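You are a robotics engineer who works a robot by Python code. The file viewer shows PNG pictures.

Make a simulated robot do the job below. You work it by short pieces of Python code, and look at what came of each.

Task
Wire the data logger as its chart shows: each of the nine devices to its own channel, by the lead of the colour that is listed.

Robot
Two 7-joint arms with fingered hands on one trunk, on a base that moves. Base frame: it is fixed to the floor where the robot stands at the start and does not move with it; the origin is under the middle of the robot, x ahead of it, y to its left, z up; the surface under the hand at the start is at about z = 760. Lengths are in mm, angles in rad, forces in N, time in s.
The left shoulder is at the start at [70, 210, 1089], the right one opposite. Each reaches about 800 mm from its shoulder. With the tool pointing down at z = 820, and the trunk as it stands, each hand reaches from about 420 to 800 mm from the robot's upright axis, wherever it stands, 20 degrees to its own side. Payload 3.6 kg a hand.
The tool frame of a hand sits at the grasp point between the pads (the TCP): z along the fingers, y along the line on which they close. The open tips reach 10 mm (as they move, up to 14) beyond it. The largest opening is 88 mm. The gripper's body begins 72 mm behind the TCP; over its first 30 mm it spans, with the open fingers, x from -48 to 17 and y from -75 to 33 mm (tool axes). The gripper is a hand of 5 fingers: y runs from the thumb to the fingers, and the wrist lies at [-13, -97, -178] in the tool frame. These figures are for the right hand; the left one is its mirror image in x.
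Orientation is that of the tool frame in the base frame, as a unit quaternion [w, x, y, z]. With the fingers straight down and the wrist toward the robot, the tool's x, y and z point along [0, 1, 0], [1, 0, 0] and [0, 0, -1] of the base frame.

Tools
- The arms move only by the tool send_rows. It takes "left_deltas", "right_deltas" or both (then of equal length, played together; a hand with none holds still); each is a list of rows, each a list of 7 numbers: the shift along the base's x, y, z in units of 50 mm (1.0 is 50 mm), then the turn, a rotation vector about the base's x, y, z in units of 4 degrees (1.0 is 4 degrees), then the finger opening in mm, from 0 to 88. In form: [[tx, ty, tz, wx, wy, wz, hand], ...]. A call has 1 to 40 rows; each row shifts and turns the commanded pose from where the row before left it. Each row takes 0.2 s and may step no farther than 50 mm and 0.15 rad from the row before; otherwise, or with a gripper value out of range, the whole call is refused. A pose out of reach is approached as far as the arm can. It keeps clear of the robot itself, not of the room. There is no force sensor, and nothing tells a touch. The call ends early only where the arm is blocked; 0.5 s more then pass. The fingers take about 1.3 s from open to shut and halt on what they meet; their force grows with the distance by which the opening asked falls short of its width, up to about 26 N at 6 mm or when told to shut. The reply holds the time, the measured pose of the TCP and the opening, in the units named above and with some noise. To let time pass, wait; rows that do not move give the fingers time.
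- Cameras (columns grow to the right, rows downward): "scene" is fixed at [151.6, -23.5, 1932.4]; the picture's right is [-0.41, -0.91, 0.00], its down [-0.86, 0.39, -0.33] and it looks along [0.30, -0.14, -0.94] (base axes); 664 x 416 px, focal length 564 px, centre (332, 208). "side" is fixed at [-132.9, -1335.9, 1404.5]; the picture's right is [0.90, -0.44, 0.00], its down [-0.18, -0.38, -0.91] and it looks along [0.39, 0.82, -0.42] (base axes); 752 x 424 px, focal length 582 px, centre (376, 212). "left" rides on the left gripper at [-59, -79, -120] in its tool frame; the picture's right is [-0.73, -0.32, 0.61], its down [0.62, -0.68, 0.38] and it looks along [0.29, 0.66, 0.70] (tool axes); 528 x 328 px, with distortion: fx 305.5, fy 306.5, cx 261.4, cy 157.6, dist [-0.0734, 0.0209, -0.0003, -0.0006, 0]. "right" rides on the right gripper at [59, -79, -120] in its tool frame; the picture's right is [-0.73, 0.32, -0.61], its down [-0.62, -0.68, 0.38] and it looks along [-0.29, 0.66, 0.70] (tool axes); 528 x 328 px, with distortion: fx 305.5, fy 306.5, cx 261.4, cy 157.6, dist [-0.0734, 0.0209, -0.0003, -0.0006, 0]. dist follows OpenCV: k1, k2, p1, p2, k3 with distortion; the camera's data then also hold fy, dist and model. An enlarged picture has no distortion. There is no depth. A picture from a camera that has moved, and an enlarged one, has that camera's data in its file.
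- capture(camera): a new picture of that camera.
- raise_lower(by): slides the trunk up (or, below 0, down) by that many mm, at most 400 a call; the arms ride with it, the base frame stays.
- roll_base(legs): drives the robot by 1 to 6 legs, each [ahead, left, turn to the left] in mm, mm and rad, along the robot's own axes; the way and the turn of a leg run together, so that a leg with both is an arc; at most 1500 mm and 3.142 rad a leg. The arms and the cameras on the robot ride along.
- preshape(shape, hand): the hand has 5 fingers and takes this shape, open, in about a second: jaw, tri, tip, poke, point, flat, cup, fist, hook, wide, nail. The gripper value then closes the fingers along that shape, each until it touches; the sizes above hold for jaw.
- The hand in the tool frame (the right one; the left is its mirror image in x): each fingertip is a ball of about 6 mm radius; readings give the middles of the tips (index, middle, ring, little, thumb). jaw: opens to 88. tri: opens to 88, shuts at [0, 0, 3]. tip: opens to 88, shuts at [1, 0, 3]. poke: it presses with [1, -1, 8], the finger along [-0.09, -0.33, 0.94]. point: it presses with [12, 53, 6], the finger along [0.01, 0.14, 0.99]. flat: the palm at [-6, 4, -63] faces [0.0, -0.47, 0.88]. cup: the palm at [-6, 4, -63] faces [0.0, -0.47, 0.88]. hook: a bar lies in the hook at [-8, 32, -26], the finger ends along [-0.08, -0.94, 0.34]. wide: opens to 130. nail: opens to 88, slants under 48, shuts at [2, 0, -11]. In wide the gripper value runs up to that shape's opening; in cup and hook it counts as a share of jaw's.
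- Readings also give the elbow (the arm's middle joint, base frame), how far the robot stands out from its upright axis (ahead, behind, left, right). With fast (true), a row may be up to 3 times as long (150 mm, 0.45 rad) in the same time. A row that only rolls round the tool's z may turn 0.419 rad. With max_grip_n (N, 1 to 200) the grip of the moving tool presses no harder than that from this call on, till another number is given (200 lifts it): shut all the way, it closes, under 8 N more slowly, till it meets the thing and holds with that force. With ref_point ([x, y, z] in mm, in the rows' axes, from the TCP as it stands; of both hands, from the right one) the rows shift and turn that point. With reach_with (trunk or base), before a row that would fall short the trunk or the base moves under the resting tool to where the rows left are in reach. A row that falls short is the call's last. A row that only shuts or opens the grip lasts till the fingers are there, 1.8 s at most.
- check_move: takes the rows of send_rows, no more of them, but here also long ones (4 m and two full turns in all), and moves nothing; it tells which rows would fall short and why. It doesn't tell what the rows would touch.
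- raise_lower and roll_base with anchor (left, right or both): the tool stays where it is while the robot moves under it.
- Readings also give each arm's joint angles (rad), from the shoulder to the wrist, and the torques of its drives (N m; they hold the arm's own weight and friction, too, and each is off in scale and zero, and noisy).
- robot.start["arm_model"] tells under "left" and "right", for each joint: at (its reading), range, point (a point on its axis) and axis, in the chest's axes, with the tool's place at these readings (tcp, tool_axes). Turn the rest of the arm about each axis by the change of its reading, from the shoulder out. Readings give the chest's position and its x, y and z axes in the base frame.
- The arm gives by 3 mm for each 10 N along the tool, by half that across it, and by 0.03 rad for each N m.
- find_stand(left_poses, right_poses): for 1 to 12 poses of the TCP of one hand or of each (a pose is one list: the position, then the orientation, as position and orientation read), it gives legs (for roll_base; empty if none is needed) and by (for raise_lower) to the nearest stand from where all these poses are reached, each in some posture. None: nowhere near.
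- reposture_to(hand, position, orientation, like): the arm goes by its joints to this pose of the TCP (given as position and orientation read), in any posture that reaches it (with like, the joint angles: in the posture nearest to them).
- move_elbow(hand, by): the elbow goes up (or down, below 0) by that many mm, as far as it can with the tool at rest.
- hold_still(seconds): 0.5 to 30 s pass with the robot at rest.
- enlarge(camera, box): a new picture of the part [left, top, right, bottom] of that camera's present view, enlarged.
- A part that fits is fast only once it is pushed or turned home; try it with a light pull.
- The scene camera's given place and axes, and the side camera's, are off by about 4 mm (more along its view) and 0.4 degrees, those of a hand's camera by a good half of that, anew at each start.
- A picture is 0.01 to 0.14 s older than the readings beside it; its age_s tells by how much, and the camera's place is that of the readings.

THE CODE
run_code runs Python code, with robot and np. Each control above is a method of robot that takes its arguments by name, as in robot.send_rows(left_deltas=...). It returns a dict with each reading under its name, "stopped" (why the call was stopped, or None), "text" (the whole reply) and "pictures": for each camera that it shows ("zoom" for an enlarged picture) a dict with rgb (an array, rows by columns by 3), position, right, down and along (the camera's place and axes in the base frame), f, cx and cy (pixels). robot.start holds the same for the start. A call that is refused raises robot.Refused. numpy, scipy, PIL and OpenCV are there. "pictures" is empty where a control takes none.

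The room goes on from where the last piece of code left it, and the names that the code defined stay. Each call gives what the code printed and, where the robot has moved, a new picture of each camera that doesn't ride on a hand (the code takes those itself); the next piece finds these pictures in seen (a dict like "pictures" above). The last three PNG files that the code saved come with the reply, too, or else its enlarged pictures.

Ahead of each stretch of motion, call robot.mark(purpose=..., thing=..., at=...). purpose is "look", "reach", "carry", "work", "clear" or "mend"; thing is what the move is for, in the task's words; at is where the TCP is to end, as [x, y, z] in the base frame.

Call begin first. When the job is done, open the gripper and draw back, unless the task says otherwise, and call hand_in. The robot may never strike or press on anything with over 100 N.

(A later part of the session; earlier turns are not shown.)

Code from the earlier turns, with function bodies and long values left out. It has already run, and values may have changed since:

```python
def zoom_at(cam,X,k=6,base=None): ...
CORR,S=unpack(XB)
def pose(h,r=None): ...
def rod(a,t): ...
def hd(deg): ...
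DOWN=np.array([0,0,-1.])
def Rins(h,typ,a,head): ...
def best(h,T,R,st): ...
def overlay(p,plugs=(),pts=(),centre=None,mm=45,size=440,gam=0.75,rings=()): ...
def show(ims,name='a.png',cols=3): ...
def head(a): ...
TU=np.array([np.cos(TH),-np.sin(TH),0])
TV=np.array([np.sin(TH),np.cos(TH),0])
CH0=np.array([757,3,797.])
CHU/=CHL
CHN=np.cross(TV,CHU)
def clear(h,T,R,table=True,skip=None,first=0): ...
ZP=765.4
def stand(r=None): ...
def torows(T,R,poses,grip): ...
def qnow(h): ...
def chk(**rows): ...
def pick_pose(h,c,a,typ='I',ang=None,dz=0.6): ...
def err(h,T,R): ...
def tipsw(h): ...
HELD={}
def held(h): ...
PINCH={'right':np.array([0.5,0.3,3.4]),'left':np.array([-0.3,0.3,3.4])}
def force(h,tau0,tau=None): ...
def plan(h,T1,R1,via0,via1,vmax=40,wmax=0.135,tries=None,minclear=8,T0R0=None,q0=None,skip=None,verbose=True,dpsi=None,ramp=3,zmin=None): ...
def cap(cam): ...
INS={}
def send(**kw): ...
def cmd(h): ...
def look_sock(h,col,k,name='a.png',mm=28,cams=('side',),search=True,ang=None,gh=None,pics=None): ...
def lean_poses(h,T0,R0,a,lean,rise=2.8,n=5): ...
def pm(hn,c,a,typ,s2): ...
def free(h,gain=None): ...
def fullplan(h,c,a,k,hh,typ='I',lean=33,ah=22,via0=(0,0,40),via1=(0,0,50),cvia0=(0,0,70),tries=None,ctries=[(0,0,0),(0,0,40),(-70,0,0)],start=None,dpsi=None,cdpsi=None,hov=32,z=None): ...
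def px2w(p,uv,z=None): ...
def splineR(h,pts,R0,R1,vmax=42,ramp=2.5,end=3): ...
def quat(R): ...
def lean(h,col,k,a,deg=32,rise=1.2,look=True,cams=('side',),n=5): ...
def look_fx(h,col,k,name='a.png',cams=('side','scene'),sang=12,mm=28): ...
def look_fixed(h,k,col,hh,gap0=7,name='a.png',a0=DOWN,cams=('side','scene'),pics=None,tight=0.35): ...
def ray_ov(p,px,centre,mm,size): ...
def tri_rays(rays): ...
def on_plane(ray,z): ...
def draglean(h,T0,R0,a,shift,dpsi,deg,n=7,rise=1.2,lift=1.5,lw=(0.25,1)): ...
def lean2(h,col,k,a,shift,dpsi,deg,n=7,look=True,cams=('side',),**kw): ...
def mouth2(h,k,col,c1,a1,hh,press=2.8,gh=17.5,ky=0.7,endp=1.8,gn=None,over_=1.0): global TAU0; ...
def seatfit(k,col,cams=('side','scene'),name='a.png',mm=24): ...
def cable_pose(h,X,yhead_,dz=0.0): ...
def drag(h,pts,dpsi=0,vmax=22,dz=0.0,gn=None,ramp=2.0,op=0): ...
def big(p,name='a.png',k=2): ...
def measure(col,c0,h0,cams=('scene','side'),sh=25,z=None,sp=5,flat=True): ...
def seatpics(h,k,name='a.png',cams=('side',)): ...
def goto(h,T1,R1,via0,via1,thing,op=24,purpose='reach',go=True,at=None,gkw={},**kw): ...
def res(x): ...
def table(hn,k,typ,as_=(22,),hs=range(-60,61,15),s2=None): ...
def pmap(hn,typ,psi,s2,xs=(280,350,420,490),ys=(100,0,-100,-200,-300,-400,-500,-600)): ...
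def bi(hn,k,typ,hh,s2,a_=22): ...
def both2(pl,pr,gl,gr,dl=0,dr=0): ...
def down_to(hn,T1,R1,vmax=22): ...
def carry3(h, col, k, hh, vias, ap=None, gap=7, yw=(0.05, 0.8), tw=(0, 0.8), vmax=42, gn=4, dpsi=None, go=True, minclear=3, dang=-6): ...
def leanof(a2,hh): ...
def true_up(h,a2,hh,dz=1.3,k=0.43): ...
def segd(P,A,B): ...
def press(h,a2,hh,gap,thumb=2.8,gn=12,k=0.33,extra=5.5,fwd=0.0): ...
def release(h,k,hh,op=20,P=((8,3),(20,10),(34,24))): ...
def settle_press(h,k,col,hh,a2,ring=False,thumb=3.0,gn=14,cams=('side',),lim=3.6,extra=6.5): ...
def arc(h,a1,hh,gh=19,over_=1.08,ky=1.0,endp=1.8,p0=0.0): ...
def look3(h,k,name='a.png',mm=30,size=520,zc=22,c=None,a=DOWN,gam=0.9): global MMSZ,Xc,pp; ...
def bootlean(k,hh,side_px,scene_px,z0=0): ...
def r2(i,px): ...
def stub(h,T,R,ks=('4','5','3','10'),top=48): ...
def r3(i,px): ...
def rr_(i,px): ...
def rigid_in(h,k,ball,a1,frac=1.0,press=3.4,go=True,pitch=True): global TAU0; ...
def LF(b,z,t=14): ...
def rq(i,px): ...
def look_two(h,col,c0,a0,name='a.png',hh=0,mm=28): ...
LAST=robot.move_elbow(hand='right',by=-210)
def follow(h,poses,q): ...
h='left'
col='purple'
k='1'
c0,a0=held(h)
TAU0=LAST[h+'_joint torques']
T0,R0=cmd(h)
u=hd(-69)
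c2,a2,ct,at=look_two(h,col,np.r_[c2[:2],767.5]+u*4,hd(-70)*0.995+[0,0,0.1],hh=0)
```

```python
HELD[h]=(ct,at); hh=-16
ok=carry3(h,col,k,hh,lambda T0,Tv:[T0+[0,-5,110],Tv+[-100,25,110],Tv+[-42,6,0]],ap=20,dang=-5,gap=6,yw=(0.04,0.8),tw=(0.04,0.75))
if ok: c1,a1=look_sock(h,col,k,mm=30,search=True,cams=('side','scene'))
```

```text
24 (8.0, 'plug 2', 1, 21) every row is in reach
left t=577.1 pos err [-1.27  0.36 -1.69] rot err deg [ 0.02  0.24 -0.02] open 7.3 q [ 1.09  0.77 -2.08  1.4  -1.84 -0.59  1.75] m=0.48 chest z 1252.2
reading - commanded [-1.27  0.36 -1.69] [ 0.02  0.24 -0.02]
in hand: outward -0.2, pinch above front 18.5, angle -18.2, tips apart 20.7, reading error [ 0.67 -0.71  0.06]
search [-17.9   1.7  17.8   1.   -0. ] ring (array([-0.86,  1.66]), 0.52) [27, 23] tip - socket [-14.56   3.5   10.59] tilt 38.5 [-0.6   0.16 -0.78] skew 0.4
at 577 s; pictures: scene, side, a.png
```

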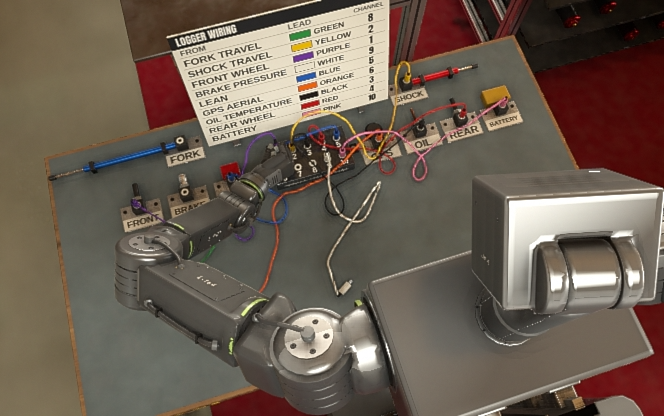

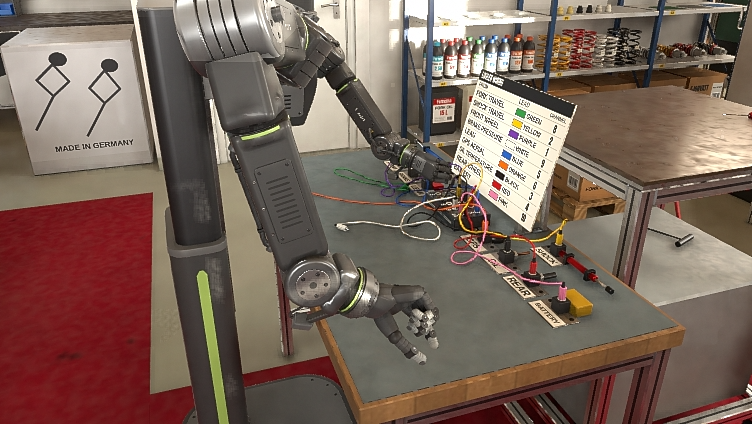

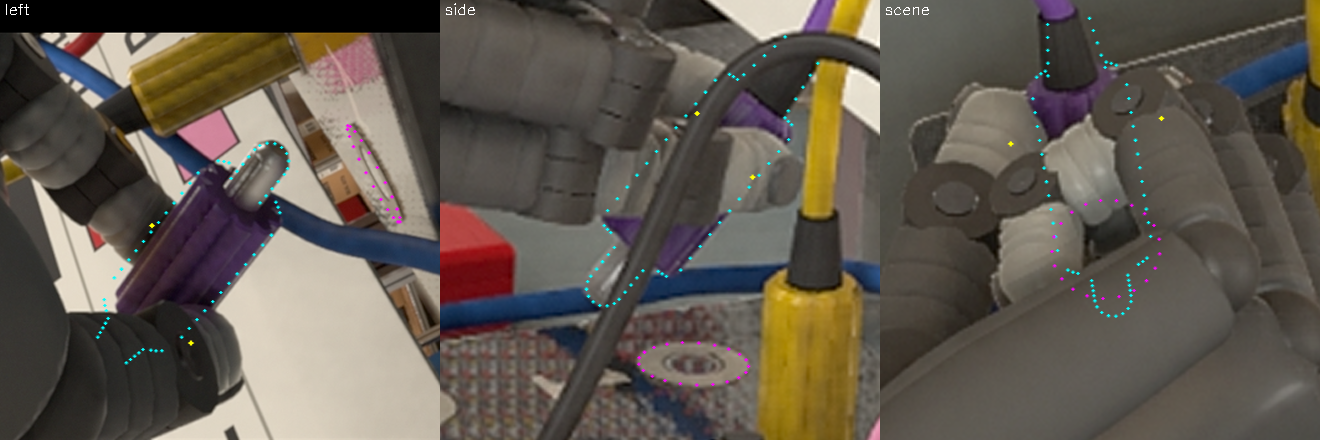

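```python
pq=INS['pics']; ctr=c1+a1*8
def curve3(pa,A,pb,B,ctr,mm,size,ctrb=None):
    B=np.array(B,float); t=np.linspace(0,len(B)-1,200); Bi=np.c_[np.interp(t,range(len(B)),B[:,0]),np.interp(t,range(len(B)),B[:,1])]; rb=[ray_ov(pb,b,ctr if ctrb is None else ctrb,mm,size) for b in Bi]; out=[]
    for a_ in A:
        ra=ray_ov(pa,a_,ctr,mm,size); res=[tri_rays([ra,r_]) for r_ in rb]; i=int(np.argmin([r_[1][0] for r_ in res])); out.append((res[i][0],res[i][1][0]))
    return out
for X,e in curve3(pq[0],[(60,60),(140,133),(200,165),(290,215),(350,240),(430,250)],pq[1],[(0,318),(40,312),(150,297),(250,281),(310,274),(440,282)],ctr,30,440): print((X-S[k]).round(1),e)
print(c1+a1*19.9-S[k])
X=S[k]+[-20,40,20]; show([overlay(zoom_at(cm,X,4),[],centre=X,mm=110,size=640,gam=0.7) for cm in ('side','scene')],'a.png'); big(cap('left'),'b.png',2)
```

```text
[ -7.3 -53.5  34.3] 1.05
[  3.5 -38.2  26.9] 1.3
[  9.3 -29.7  21.4] 0.04
[ 1.4 -1.4 12.8] 0.01
[-0.7 10.1  7.7] 0.0
[-8.9 24.9  1.2] 0.03
[-13.06   3.09  12.55]
at 577 s; pictures: a.png, b.png
```

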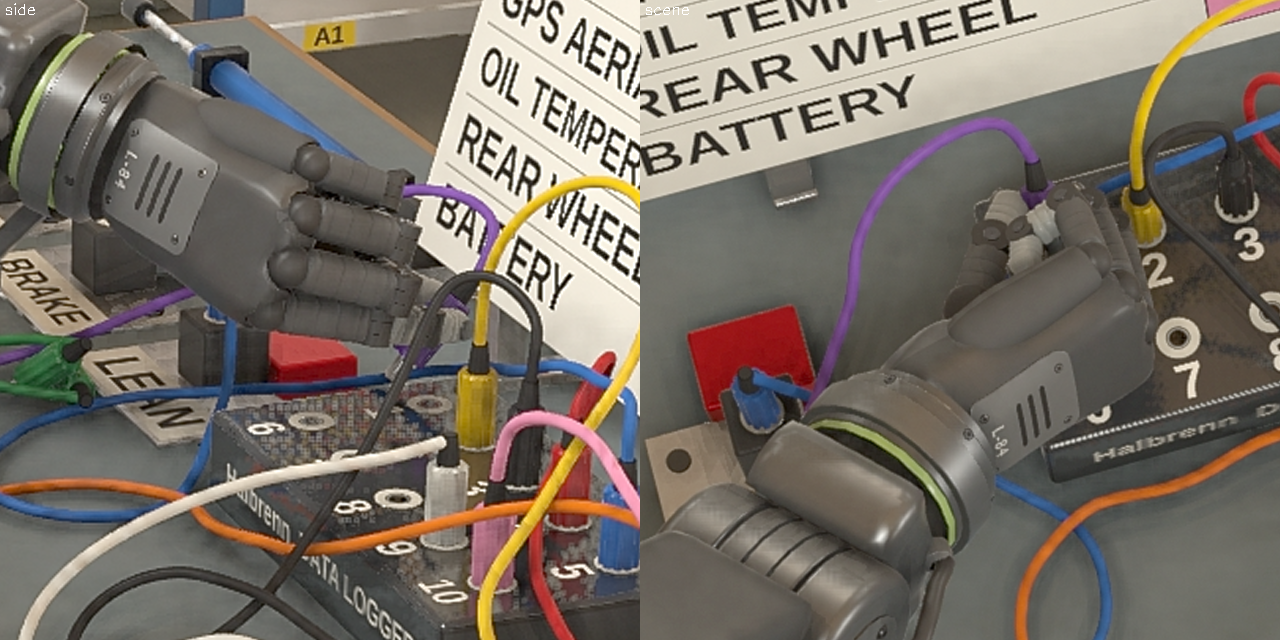

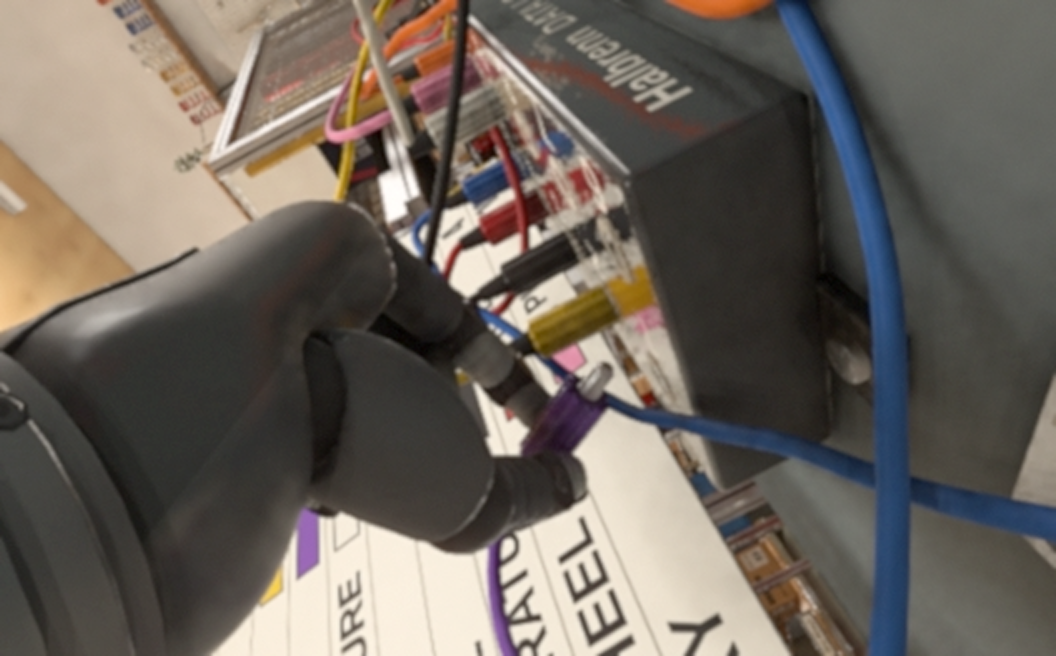

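```python
ball=c1+a1*19.9; d=hd(hh); y=np.cross([0,0,1],d); e=S[k]-ball+d*0.8; e[2]=0; T0,R0=cmd(h); TAU0=LAST[h+'_joint torques']
ds=[e*0.05+[0,0,-6.5],e*0.45+[0,0,-10],e*0.9+[0,0,-10.4],e+[0,0,-12],e+[0,0,-15.2]]
print(clear(h,T0+ds[-1],R0))
robot.mark(purpose='work',thing='purple plug into socket 1',at=(S[k]+[0,0,18]).round(0).tolist())
send(**{h+'_deltas':torows(T0,R0,[(T0+x,R0) for x in ds],0)}); print('F',force(h,TAU0),LAST[h+'_fingertips'][0],LAST[h+'_fingertips'][4],pose(h)[0]-cmd(h)[0])
c1,a1=look_sock(h,col,k,mm=26,search=True,cams=('side',))
```

```text
(-1.7, 'plug 2', 2)
F [-1.01  0.94 -1.45] [-1.1, 10.0, 5.6] [1.0, -11.0, 1.8] [-0.38  0.35 -0.32]
in hand: outward -2.0, pinch above front 20.4, angle -28.9, tips apart 21.4, reading error [ 1.17 -1.25  0.11]
search [-31.8  -2.4  19.4   0.2   0.3] ring (array([0.78, 0.5 ]), 0.63) [22, 24] tip - socket [-4.44  2.58  0.43] tilt 49.2 [-0.71  0.25 -0.65] skew -2.7
at 579 s; pictures: scene, side, a.png
```

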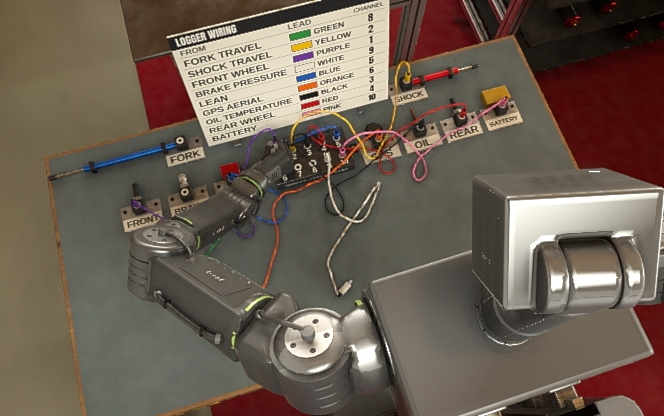

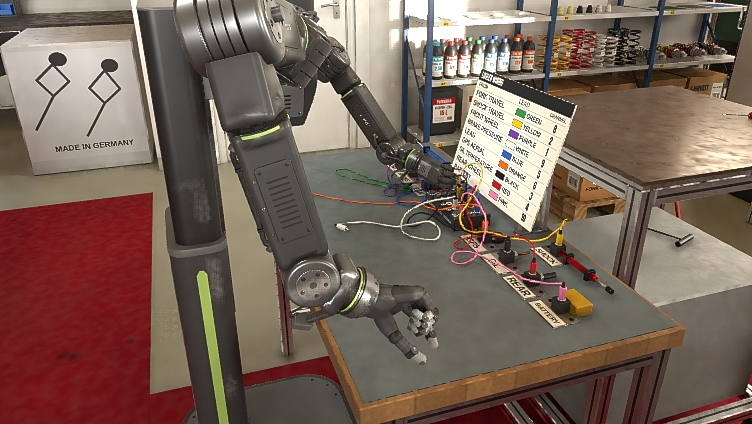

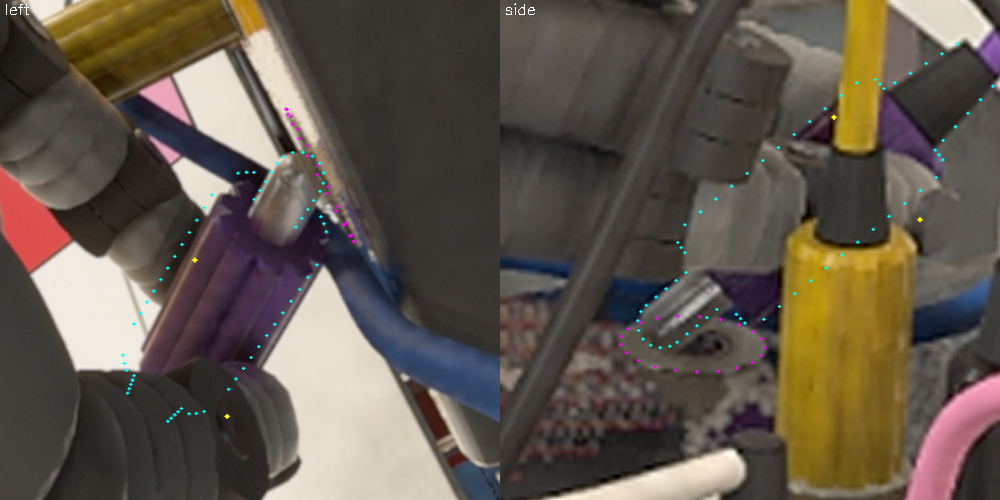

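```python
for c_ in ([540,-150],[520,-140],[555,-160]):
    print(c_,[(ps,round(float(pm(h,np.r_[c_,ZP],hd(ps),'I',stand())),2)) for ps in (120,135,150,165,180,-165,-150,-135,-120,-100)])
X=np.array([560,-100,770.]); show([overlay(zoom_at('side',X,3.5),[],centre=X,mm=150,size=760,gam=0.7,pts=[np.array([540,-150,766.]),np.array([520,-140,766.])]),overlay(zoom_at('scene',X,3),[],centre=X,mm=150,size=760,gam=0.7,pts=[np.array([540,-150,766.]),np.array([520,-140,766.])])],'a.png'); print(qnow(h).round(2))
```

```text
[540, -150] [(120, -1.0), (135, -1.0), (150, -1.0), (165, 0.19), (180, 0.39), (-165, 0.6), (-150, 0.76), (-135, 0.69), (-120, 0.63), (-100, 0.36)]
[520, -140] [(120, -1.0), (135, -1.0), (150, 0.13), (165, 0.28), (180, 0.44), (-165, 0.62), (-150, 0.69), (-135, 0.62), (-120, 0.58), (-100, 0.37)]
[555, -160] [(120, -1.0), (135, -1.0), (150, -1.0), (165, 0.1), (180, 0.34), (-165, 0.56), (-150, 0.78), (-135, 0.74), (-120, 0.64), (-100, 0.38)]
[ 1.07  0.7  -2.1   1.27 -1.87 -0.63  1.83]
at 579 s; pictures: a.png
```

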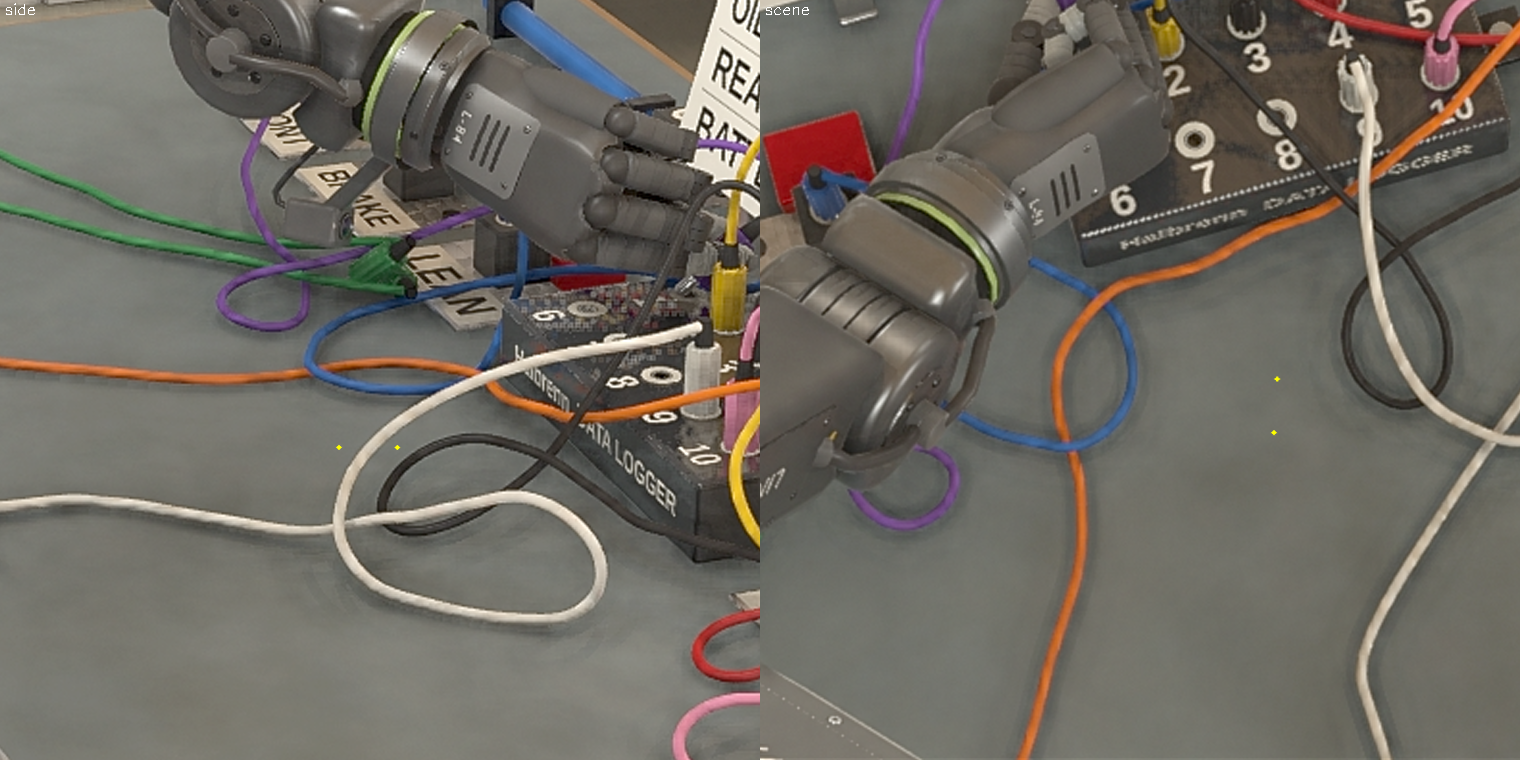

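```python
T0,R0=cmd(h); m0=T0+R0@PINCH[h]; R1=Rins(h,'I',60,28); G=np.array([534,-136,767.6])
pts=[m0,m0-hd(-16)*16+[0,3,12],np.r_[630,-122,835.],np.r_[565,-130,822.],G+[2,0,18],G]
ps=splineR(h,pts,R0,R1,vmax=30,ramp=2.0,end=3); rows=torows(T0,R0,ps,0); print(len(rows),[clear(h,*p)[0] for p in ps]); 
up=[(ps[-1][0]+[0,0,z],R1) for z in (10,30)]
rows+=[[0,0,0,0,0,0,22]]+torows(*ps[-1],up,22); s=chk(**{h+'_deltas':rows}); print(s)
if s.endswith('every row is in reach'):
    robot.mark(purpose='mend',thing='purple plug, laid down while the blue lead is moved off channel 1',at=ps[-1][0].round(0).tolist())
    send(**{h+'_deltas':rows},max_grip_n=4); err(h,*up[-1]); HELD.pop(h,None); free(h)
    X=np.array([620,-90,775.]); p7=[zoom_at('side',X,3.8),zoom_at('scene',X,3)]; show([overlay(p,[],centre=X,mm=140,size=760,gam=0.7) for p in p7],'a.png'); big(cap('left'),'b.png',2)
```

```text
11 [1.0, 14.5, 31.3, 32.1, 30.3, 32.5, 40.1, 42.2, 20.8, 4.9, -1.8]
every row is in reach
left t=583.6 pos err [0.6 1.2 1.5] rot err deg [ 0.03 -0.21 -0.21] open 20.8 q [ 0.99  0.82 -2.    2.01 -0.22 -0.92  0.93] m=0.49 chest z 1254.3
reading - commanded [0.6 1.2 1.5] [ 0.03 -0.21 -0.21]
at 584 s; pictures: scene, side, a.png, b.png
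```

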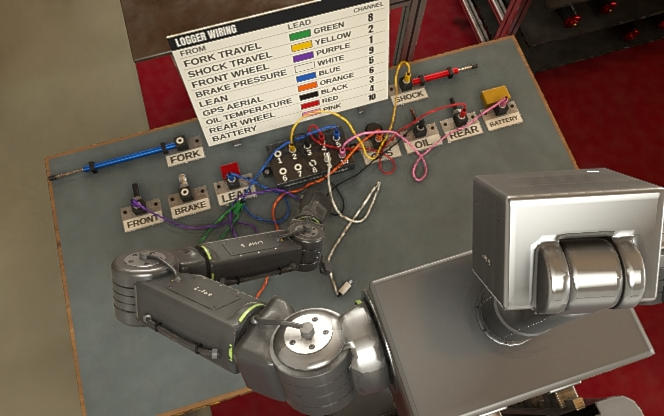

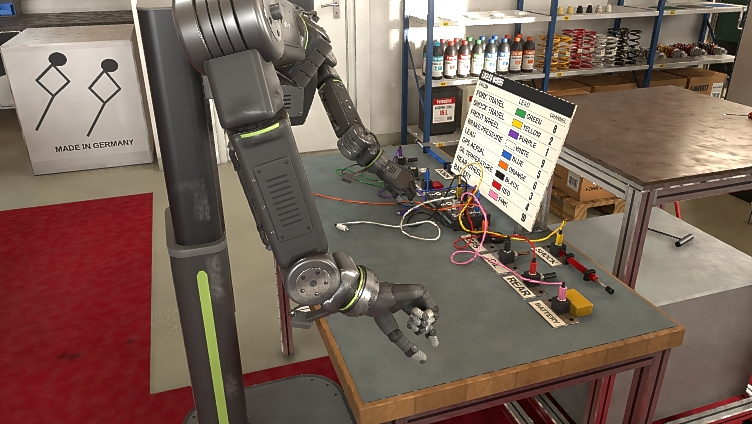

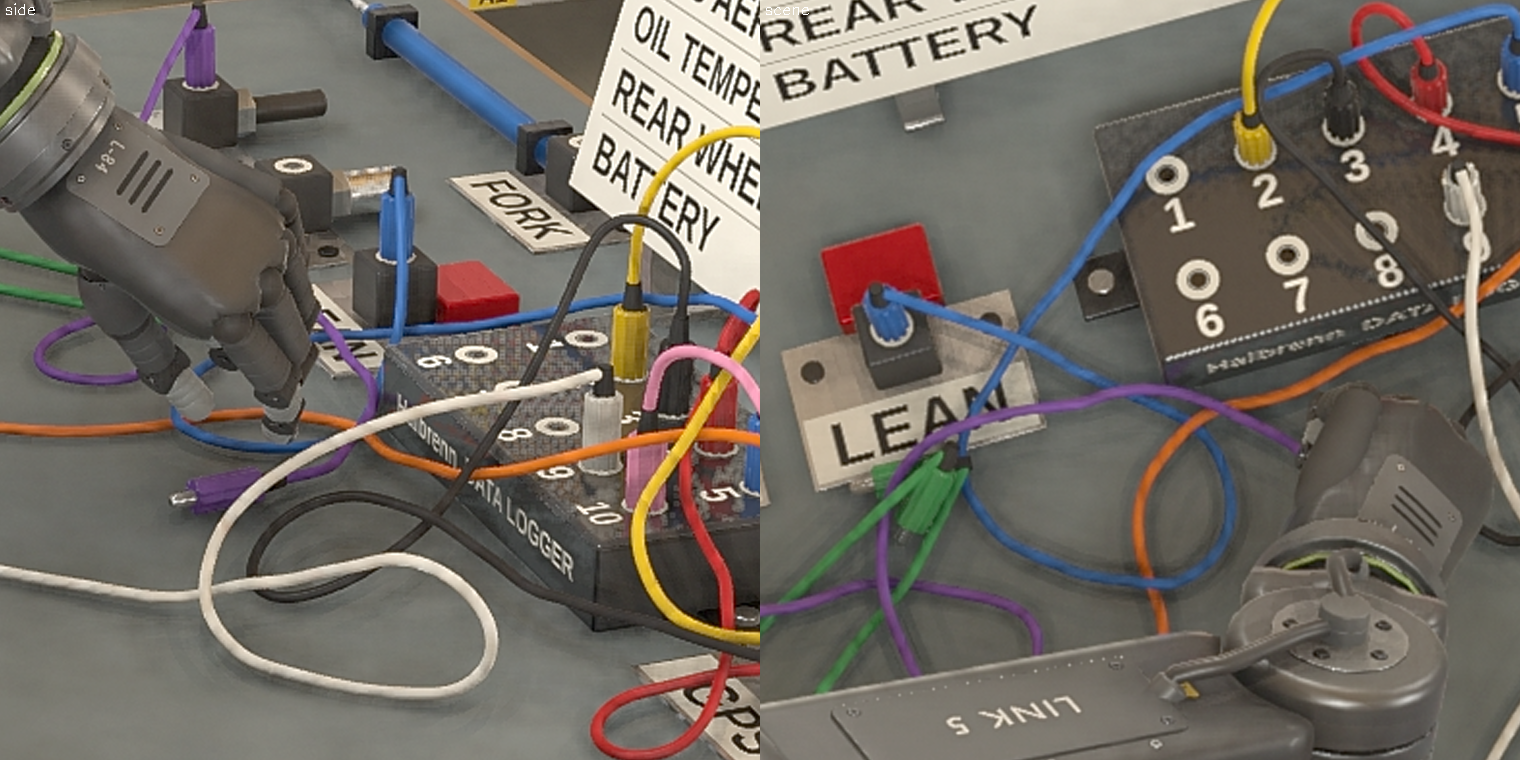

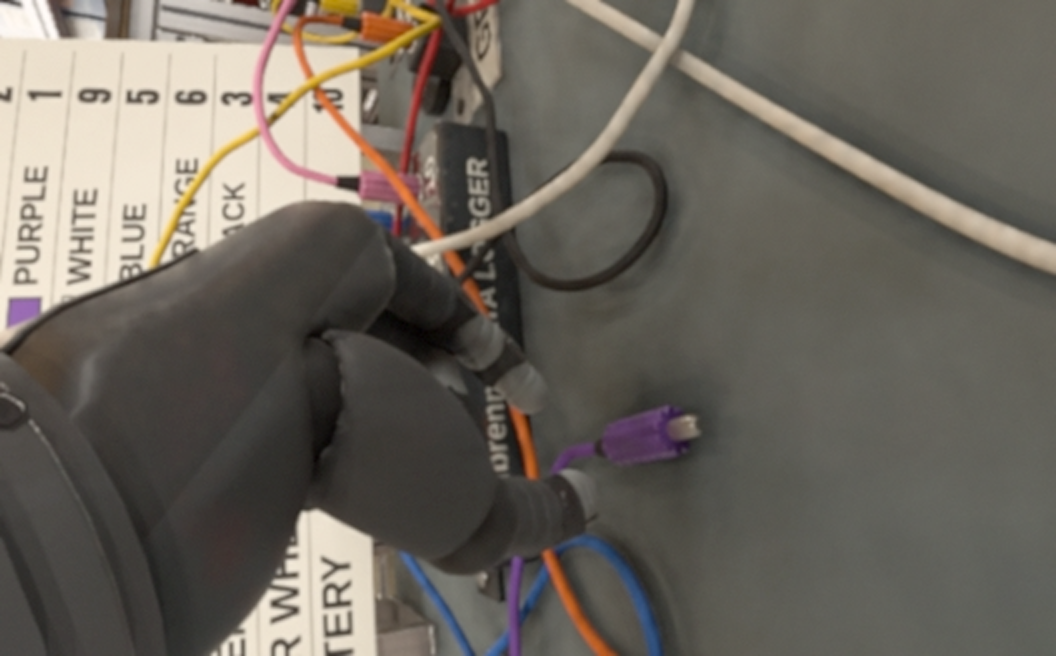

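```python
def LC(P): Q=np.array(P)-S['1']; return np.array([Q@TU,Q@TV,P[2]]).round(1)
def LW(u,v,z): P=S['1']+TU*u+TV*v; P[2]=z; return P
for X_,e in curve3(p7[1],[(485,100),(420,138),(385,168),(350,212),(310,278),(262,332),(225,395)],p7[0],[(700,300),(640,298),(590,305),(520,320),(450,329),(380,333),(330,338),(250,352)],X,140,760): print(LC(X_),e)
print('LEAN strand'); 
for X_,e in curve3(p7[1],[(135,298),(200,320),(262,342),(330,375),(400,402)],p7[0],[(398,185),(402,240),(402,290),(398,335),(383,380),(370,410)],X,140,760): print(LC(X_),e)
print('corner',LC(on_plane(ray_ov(p7[1],[334,128],X,140,760),794.1)),'tab',LC(on_plane(ray_ov(p7[1],[314,262],X,140,760),763)),LC(on_plane(ray_ov(p7[1],[326,318],X,140,760),763)),'foot',LC(on_plane(ray_ov(p7[1],[185,124],X,140,760),761)),'red box',LC(on_plane(ray_ov(p7[1],[166,224],X,140,760),778)))
for yh in (-7,10,25,40):
    yv=hd(yh); R=np.c_[np.cross(yv,DOWN),yv,DOWN]; print(yh,[(u,clear(h,LW(u,v,z)-R@PINCH[h],R)[:2],round(float(best(h,LW(u,v,z)-R@PINCH[h],R,stand())),2)) for u,v,z in ((-30,36,773),(0,35,768),(25,34,768),(35,34,768))])
```

```text
[  7.4 -33.9 822.1] 0.0
[  4.9  -7.8 810.9] 0.04
[  0.3   7.4 803.6] 0.14
[ -8.6  24.  794.6] 0.17
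[-25.5  44.7 784.8] 0.14
[-37.3  67.2 775.6] 0.13
[-54.7  86.7 768.4] 0.04
LEAN strand
[-29.3 106.6 816.5] 0.01
[-35.5  87.2 796.6] 0.04
[-44.3  68.  782.7] 0.04
[-58.6  47.5 769. ] 0.07
[-74.6  25.3 765.8] 0.48
corner [ 26.3  21.1 794.1] tab [-10.   41.8 763. ] [-33.4  43.2 763. ] foot [ 60.9  74.7 761. ] red box [ 14.1  90.8 778. ]
-7 [(-30, (2.5, 'logger'), 0.65), (0, (1.4, 'logger'), 0.7), (25, (-7.5, 'chart'), 0.75), (35, (-8.0, 'chart'), 0.77)]
10 [(-30, (-1.1, 'logger'), 0.46), (0, (-2.1, 'logger'), 0.52), (25, (-7.5, 'chart'), 0.57), (35, (-8.0, 'chart'), 0.59)]
25 [(-30, (-6.6, 'logger'), 0.34), (0, (-7.6, 'logger'), 0.4), (25, (-8.5, 'logger'), 0.44), (35, (-8.5, 'logger'), 0.46)]
40 [(-30, (-8.5, 'logger'), 0.25), (0, (-8.5, 'logger'), 0.32), (25, (-8.5, 'logger'), 0.35), (35, (-8.5, 'logger'), 0.36)]
at 584 s; pictures: none, as the robot has not moved
```

```python
def Rsw(yh,ln):
    yv=hd(yh); R=np.c_[np.cross(yv,DOWN),yv,DOWN]; return rod(np.cross([0,0,1],yv),-np.radians(ln))@R
SW=((-42,36,774),(-15,35,774),(8,35,770),(20,34,768.5),(30,34,768.5))
for yh,ln in ((-12,20),(-12,28),(-20,24),(-12,35)):
    R=Rsw(yh,ln); print(yh,ln,R[:,2].round(2),[(u,clear(h,LW(u,v,z)-R@PINCH[h],R),round(float(best(h,LW(u,v,z)-R@PINCH[h],R,stand())),2)) for u,v,z in SW])
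print(CH0,LC(CH0),CHU,CHN)
```

```text
-12 20 [ 0.33 -0.07 -0.94] [(-42, (3.0, 'logger', 2), 0.85), (-15, (2.0, 'logger', 2), 0.86), (8, (-0.8, 'table', 7), 0.88), (20, (-2.3, 'table', 7), 0.89), (30, (-2.3, 'table', 7), 0.91)]
-12 28 [ 0.46 -0.1  -0.88] [(-42, (1.5, 'table', 7), 0.9), (-15, (1.5, 'table', 7), 0.94), (8, (-2.5, 'table', 7), 0.95), (20, (-4.0, 'table', 7), 0.95), (30, (-4.0, 'table', 7), 0.96)]
-20 24 [ 0.38 -0.14 -0.91] [(-42, (1.2, 'logger', 2), 0.91), (-15, (0.2, 'logger', 2), 1.0), (8, (-1.6, 'table', 7), 1.04), (20, (-3.1, 'table', 7), 1.05), (30, (-3.1, 'table', 7), 1.05)]
-12 35 [ 0.56 -0.12 -0.82] [(-42, (0.1, 'table', 7), 0.96), (-15, (0.1, 'table', 7), 0.95), (8, (-3.9, 'table', 7), 0.95), (20, (-5.4, 'table', 7), 0.94), (30, (-5.4, 'table', 7), 0.94)]
[757.   3. 797.] [ 56.1 139.6 797. ] [ 0.28 -0.04  0.96] [ 0.95 -0.12 -0.28]
at 584 s; pictures: none, as the robot has not moved
```

```python
R=Rsw(-11,20); P=lambda u,v,z:(LW(u,v,z)-R@PINCH[h],R)
sw=[P(-43,37,790),P(-41,37,777),P(-26,36.5,775),P(-8,36,774.5),P(10,35.5,772),P(24,35,770.3),P(32,35,770.3)]; bk=[P(26,36,771),P(14,38,776),P(4,40,795),P(-6,40,830)]
print([clear(h,*p,table=False)[:2] for p in sw+bk])
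T0,R0=cmd(h); pl=plan(h,*P(-44,37,808),np.array([0,0,70.]),np.array([0,0,50.]),T0R0=(T0,R0),wmax=0.145,tries=[(0,0,0)],ramp=2)
al=pl+sw+bk; rows=torows(T0,R0,al,[22]+[0]*(len(al)-1)); s=chk(**{h+'_deltas':rows}); print(len(rows),s,[ (T+R_@PINCH[h]).round(0).tolist() for T,R_ in pl[::2]])
```

```text
[(7.3, 'logger'), (4.6, 'logger'), (3.8, 'logger'), (3.3, 'logger'), (2.7, 'logger'), (4.6, 'chart'), (-3.1, 'chart'), (2.9, 'chart'), (5.7, 'logger'), (11.2, 'logger'), (30.6, 'logger')]
left rows 10 dp (0.42, 0.91) clear (20.7, 'logger', 7, 7) (0, 0, 0) (0, 1)
21 every row is in reach [[536.0, -135.0, 808.0], [560.0, -124.0, 847.0], [588.0, -111.0, 854.0], [617.0, -99.0, 849.0], [643.0, -87.0, 821.0]]
at 584 s; pictures: scene, side
```

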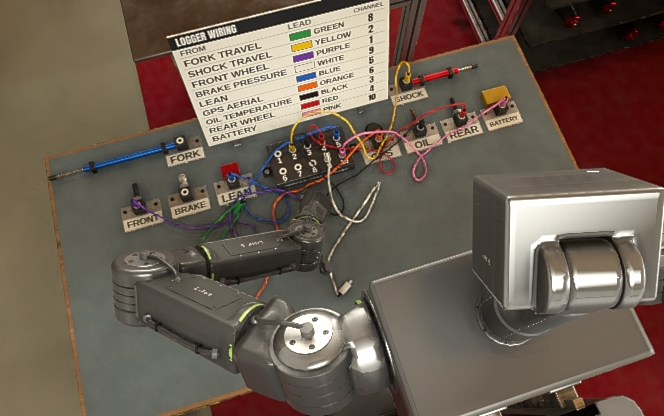

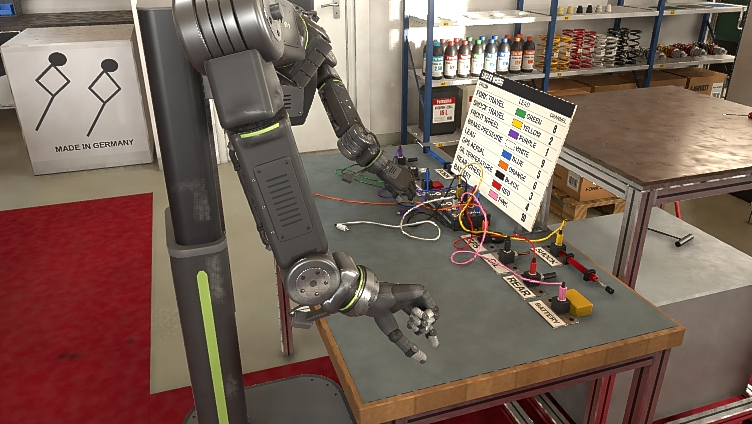

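```python
sw=[P(-43,37,790),P(-41,37,777),P(-26,36.5,775),P(-8,36,774.5),P(9,35.5,772),P(20,35,770.3),P(25,35,770.3)]
al=pl+sw; rows=torows(T0,R0,al,[22]+[0]*(len(al)-1))
robot.mark(purpose='mend',thing='blue lead, swept off channel 1',at=sw[-1][0].round(0).tolist())
send(**{h+'_deltas':rows},max_grip_n=3); err(h,*sw[-1])
X=LW(15,25,785); p7=[zoom_at('side',X,6),zoom_at('scene',X,5)]; show([overlay(p,[],centre=X,mm=75,size=640,gam=0.7,rings=[S['1']]) for p in p7],'a.png'); big(cap('left'),'b.png',2)
```

```text
left t=587.5 pos err [-11.65  -2.91  12.11] rot err deg [ 0.32  2.4  -0.28] open 31.9 q [ 0.88  0.7  -1.65  1.42 -0.2  -0.66  1.74] m=0.76 chest z 1254.0
at 588 s; pictures: scene, side, a.png, b.png
```

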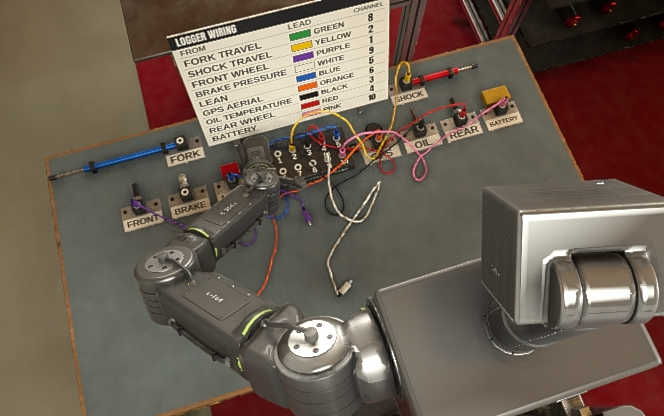

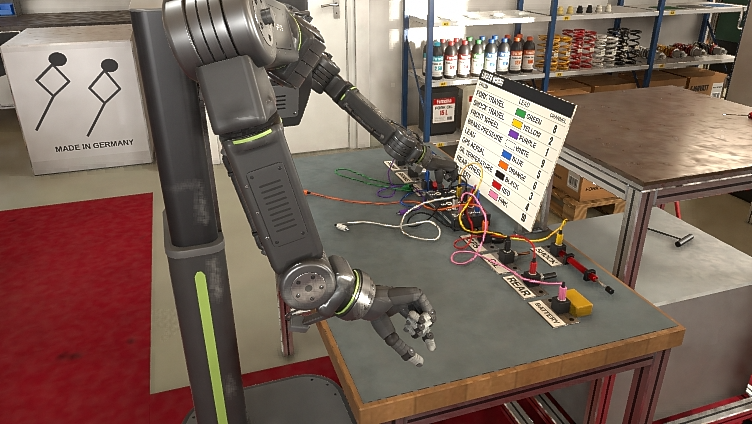

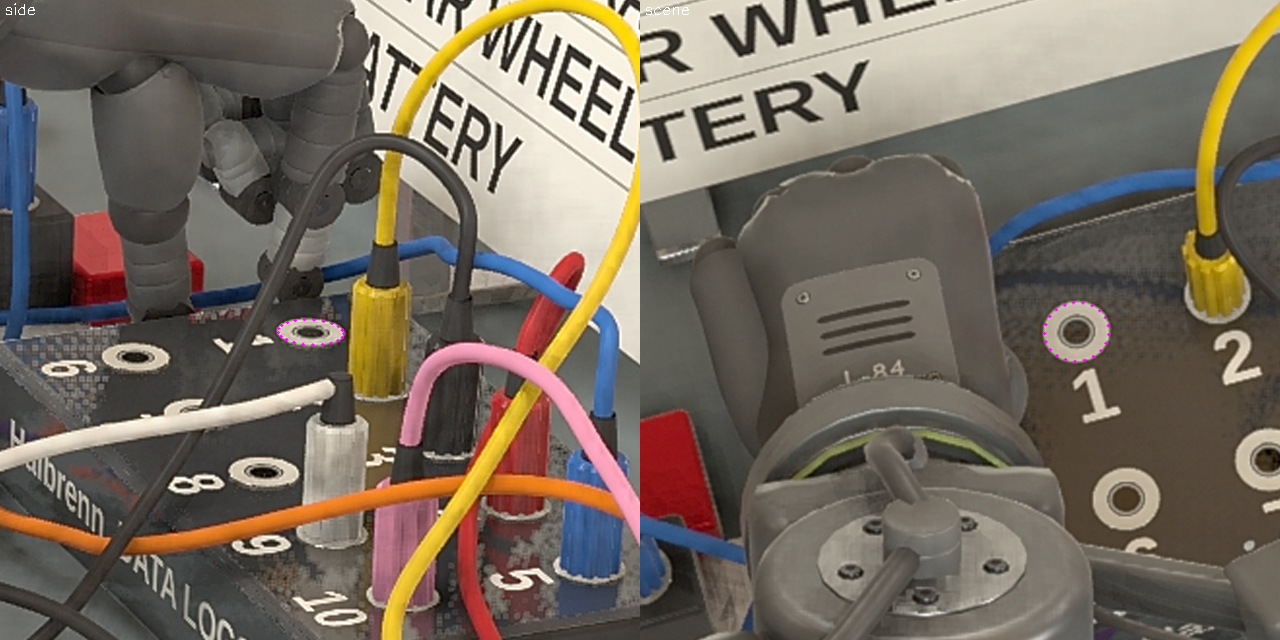

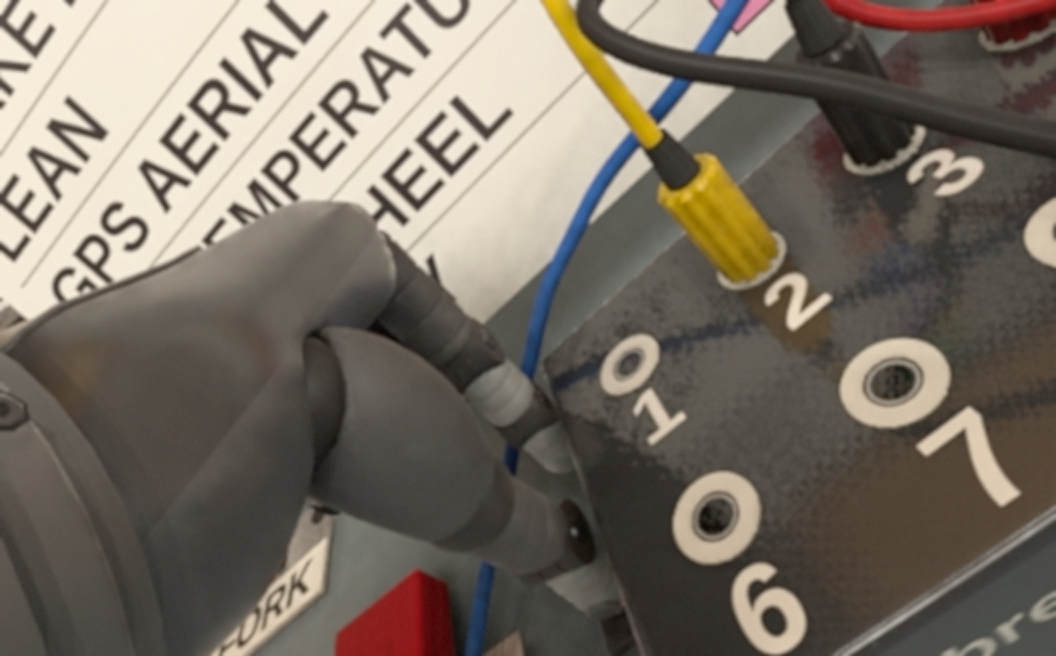

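```python
print(LAST['stopped'],LAST[h+'_fingertips'],[LC(t) for t in tipsw(h)],LC(pose(h)[0]),LC(cmd(h)[0]),LAST[h+'_joint torques'])
for X_,e in curve3(p7[1],[(540,182),(480,180),(420,196),(375,228),(355,250)],p7[0],[(470,256),(440,246),(400,250),(350,268),(325,274),(260,290),(195,300),(130,308)],X,75,640): print(LC(X_),e)
```

```text
None [[-2.8, -6.8, -0.4], [6.3, -2.9, -44.2], [20.8, -5.4, -51.5], [30.0, -5.8, -55.4], [3.4, -37.6, 5.2]] [array([  5.6,  28.7, 783.8]), array([-21.6,  36.9, 769.2])] [ 12.4  31.1 785.5] [ 23.6  35.4 773.4] [6.22, 3.28, -0.78, -6.92, -0.29, -1.11, -0.44]
[ 14.4 -31.2 825.4] 0.07
[ 21.8 -18.6 819.6] 0.04
[ 25.   -4.6 813.3] 0.06
[ 23.1   7.2 807.6] 0.07
[ 20.8  13.  803.8] 0.02
at 588 s; pictures: none, as the robot has not moved
```

```python
T0,R0=cmd(h); ps=[P(10,35,781),P(2,37,792),P(-8,40,812),P(-20,40,835)]
robot.mark(purpose='clear',thing='blue lead',at=ps[-1][0].round(0).tolist())
send(**{h+'_deltas':torows(T0,R0,ps,0)}); err(h,*ps[-1]); free(h); print(LAST[h+'_fingertips'],LAST[h+'_joint torques'])
X=LW(0,25,790); p7=[zoom_at('side',X,5),zoom_at('scene',X,4.5)]; show([overlay(p,[],centre=X,mm=85,size=640,gam=0.7,rings=[S['1']]) for p in p7],'a.png'); big(cap('left'),'b.png',2)
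```

```text
left t=588.9 pos err [ 1.87 -0.07 -1.79] rot err deg [-0.03  0.03 -0.05] open 0.0 q [ 0.9   0.89 -1.64  1.77 -0.21 -0.82  1.71] m=0.59 chest z 1251.8
reading - commanded [ 1.87 -0.07 -1.79] [-0.03  0.03 -0.05]
[[-1.7, 0.8, 2.6], [7.4, -2.9, -41.1], [21.2, -6.2, -46.5], [29.9, -7.8, -52.3], [1.3, -6.2, 4.1]] [13.07, 2.95, 4.84, 1.62, -0.66, -0.15, 0.01]
at 591 s; pictures: scene, side, a.png, b.png
```

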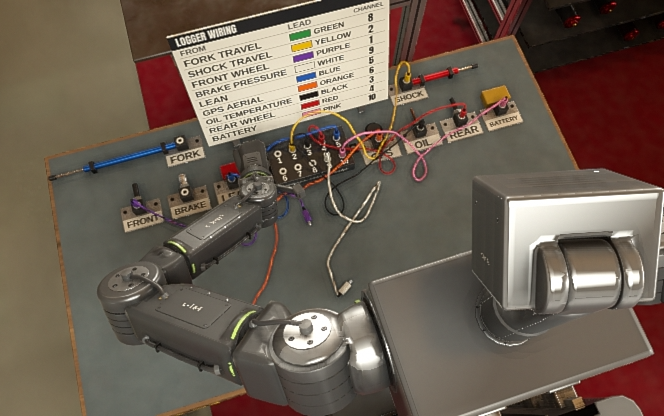

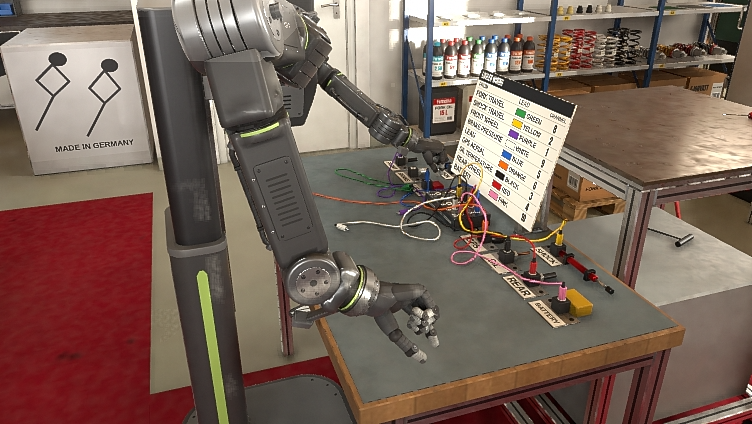

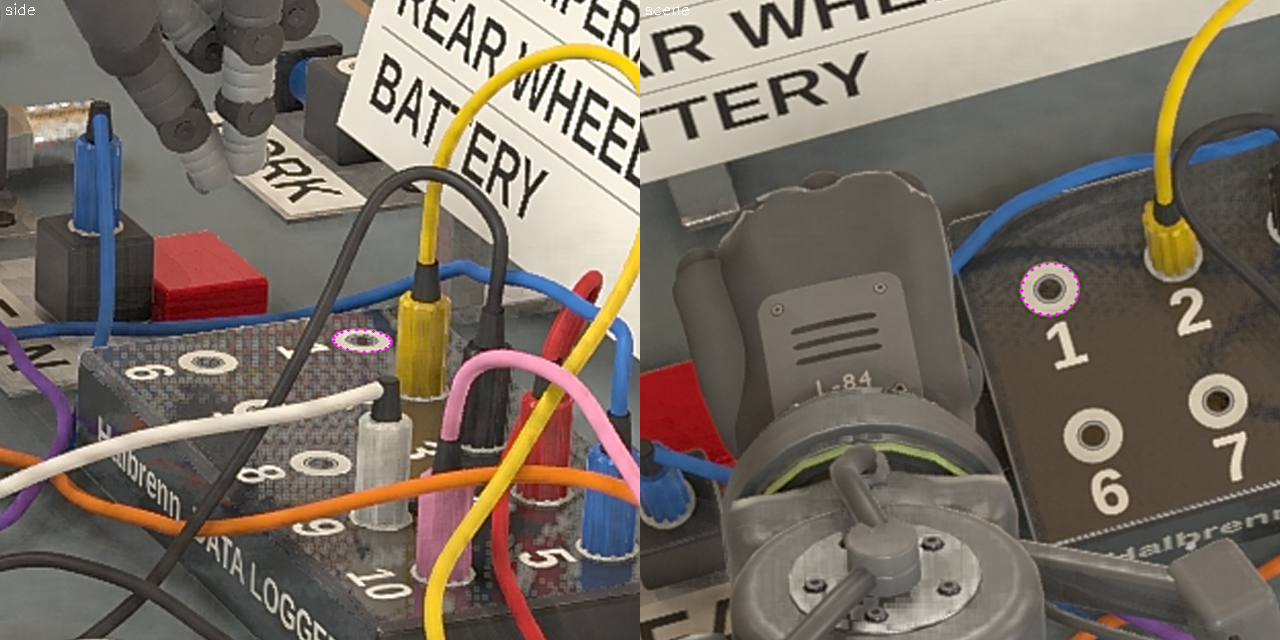

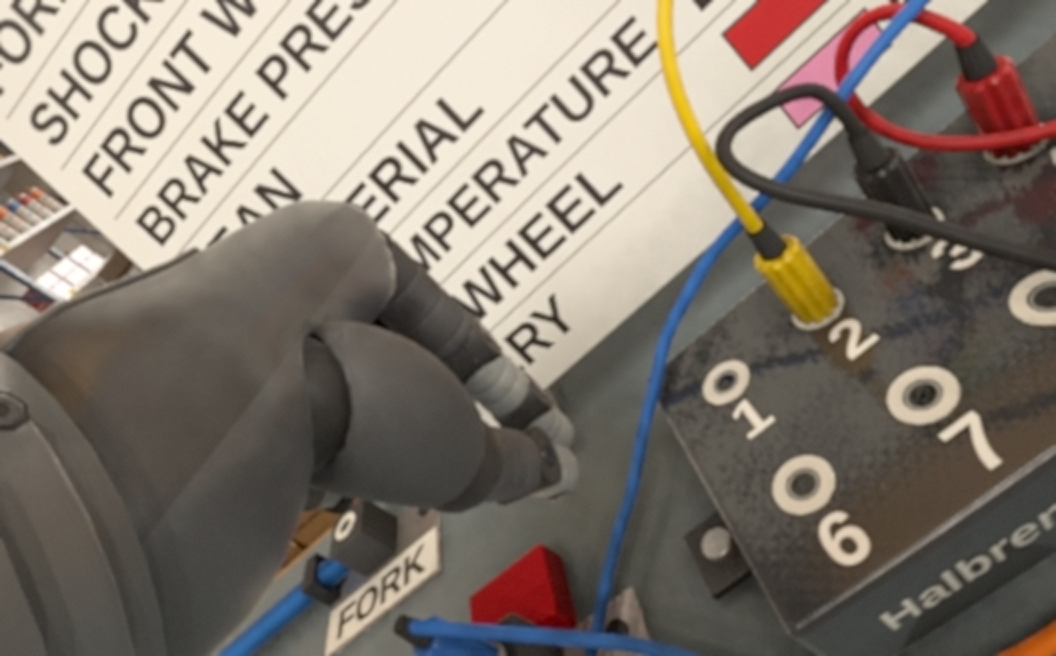

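```python
cp_,ap_,ims=measure('purple',np.array([528,-141,ZP]),-150,cams=('scene','side'),sh=30); show(ims,'a.png')
hh=-16
r=fullplan(h,cp_,ap_,k,hh,'I',lean=31,ah=22,via0=(-10,0,30),via1=(0,0,50),cvia0=(0,0,70))
if r:
    print([(T+R@PINCH[h]).round(0).tolist() for T,R in r[::2]],chk(**{h+'_deltas':torows(*cmd(h),r,21)}))
    Tg,Rg=pick_pose(h,cp_,ap_,'I',0.01); lp=lean_poses(h,Tg,Rg,ap_,31,rise=1,n=5); print([clear(h,*p,table=False) for p in [(Tg,Rg)]+lp])
```

```text
purple [ 533.13 -132.56  766.06] 177.9 [57, 38]
left rows 13 dp (0.62, 2.3) clear (42.1, 'table', 7, 10) (0, 0, 0) (0, 1)
pick q [   0.98    0.83   -1.75    1.59    1.76   -0.53   -1.05  414.11  158.88 1116.98    0.81] lean q [   1.07    0.54   -1.88    1.01    2.43   -1.07   -1.31  456.82   80.76 1106.81    0.34]
left rows 16 dp (0.56, 1.21) clear (13.5, 'plug 2', 1, 13) (0, 0, 0) (0, 1)
end clear (7.6, 'plug 2', 1) 20 every row is in reach
[[665.0, -87.0, 842.0], [643.0, -94.0, 853.0], [617.0, -103.0, 854.0], [591.0, -113.0, 850.0], [567.0, -121.0, 842.0], [544.0, -130.0, 824.0], [536.0, -133.0, 799.0]] every row is in reach
[(28.6, 'logger', 24), (25.0, 'logger', 24), (20.5, 'logger', 24), (14.3, 'logger', 27), (7.9, 'logger', 27), (4.8, 'logger', 28)]
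at 596 s; pictures: scene, side, a.png
```

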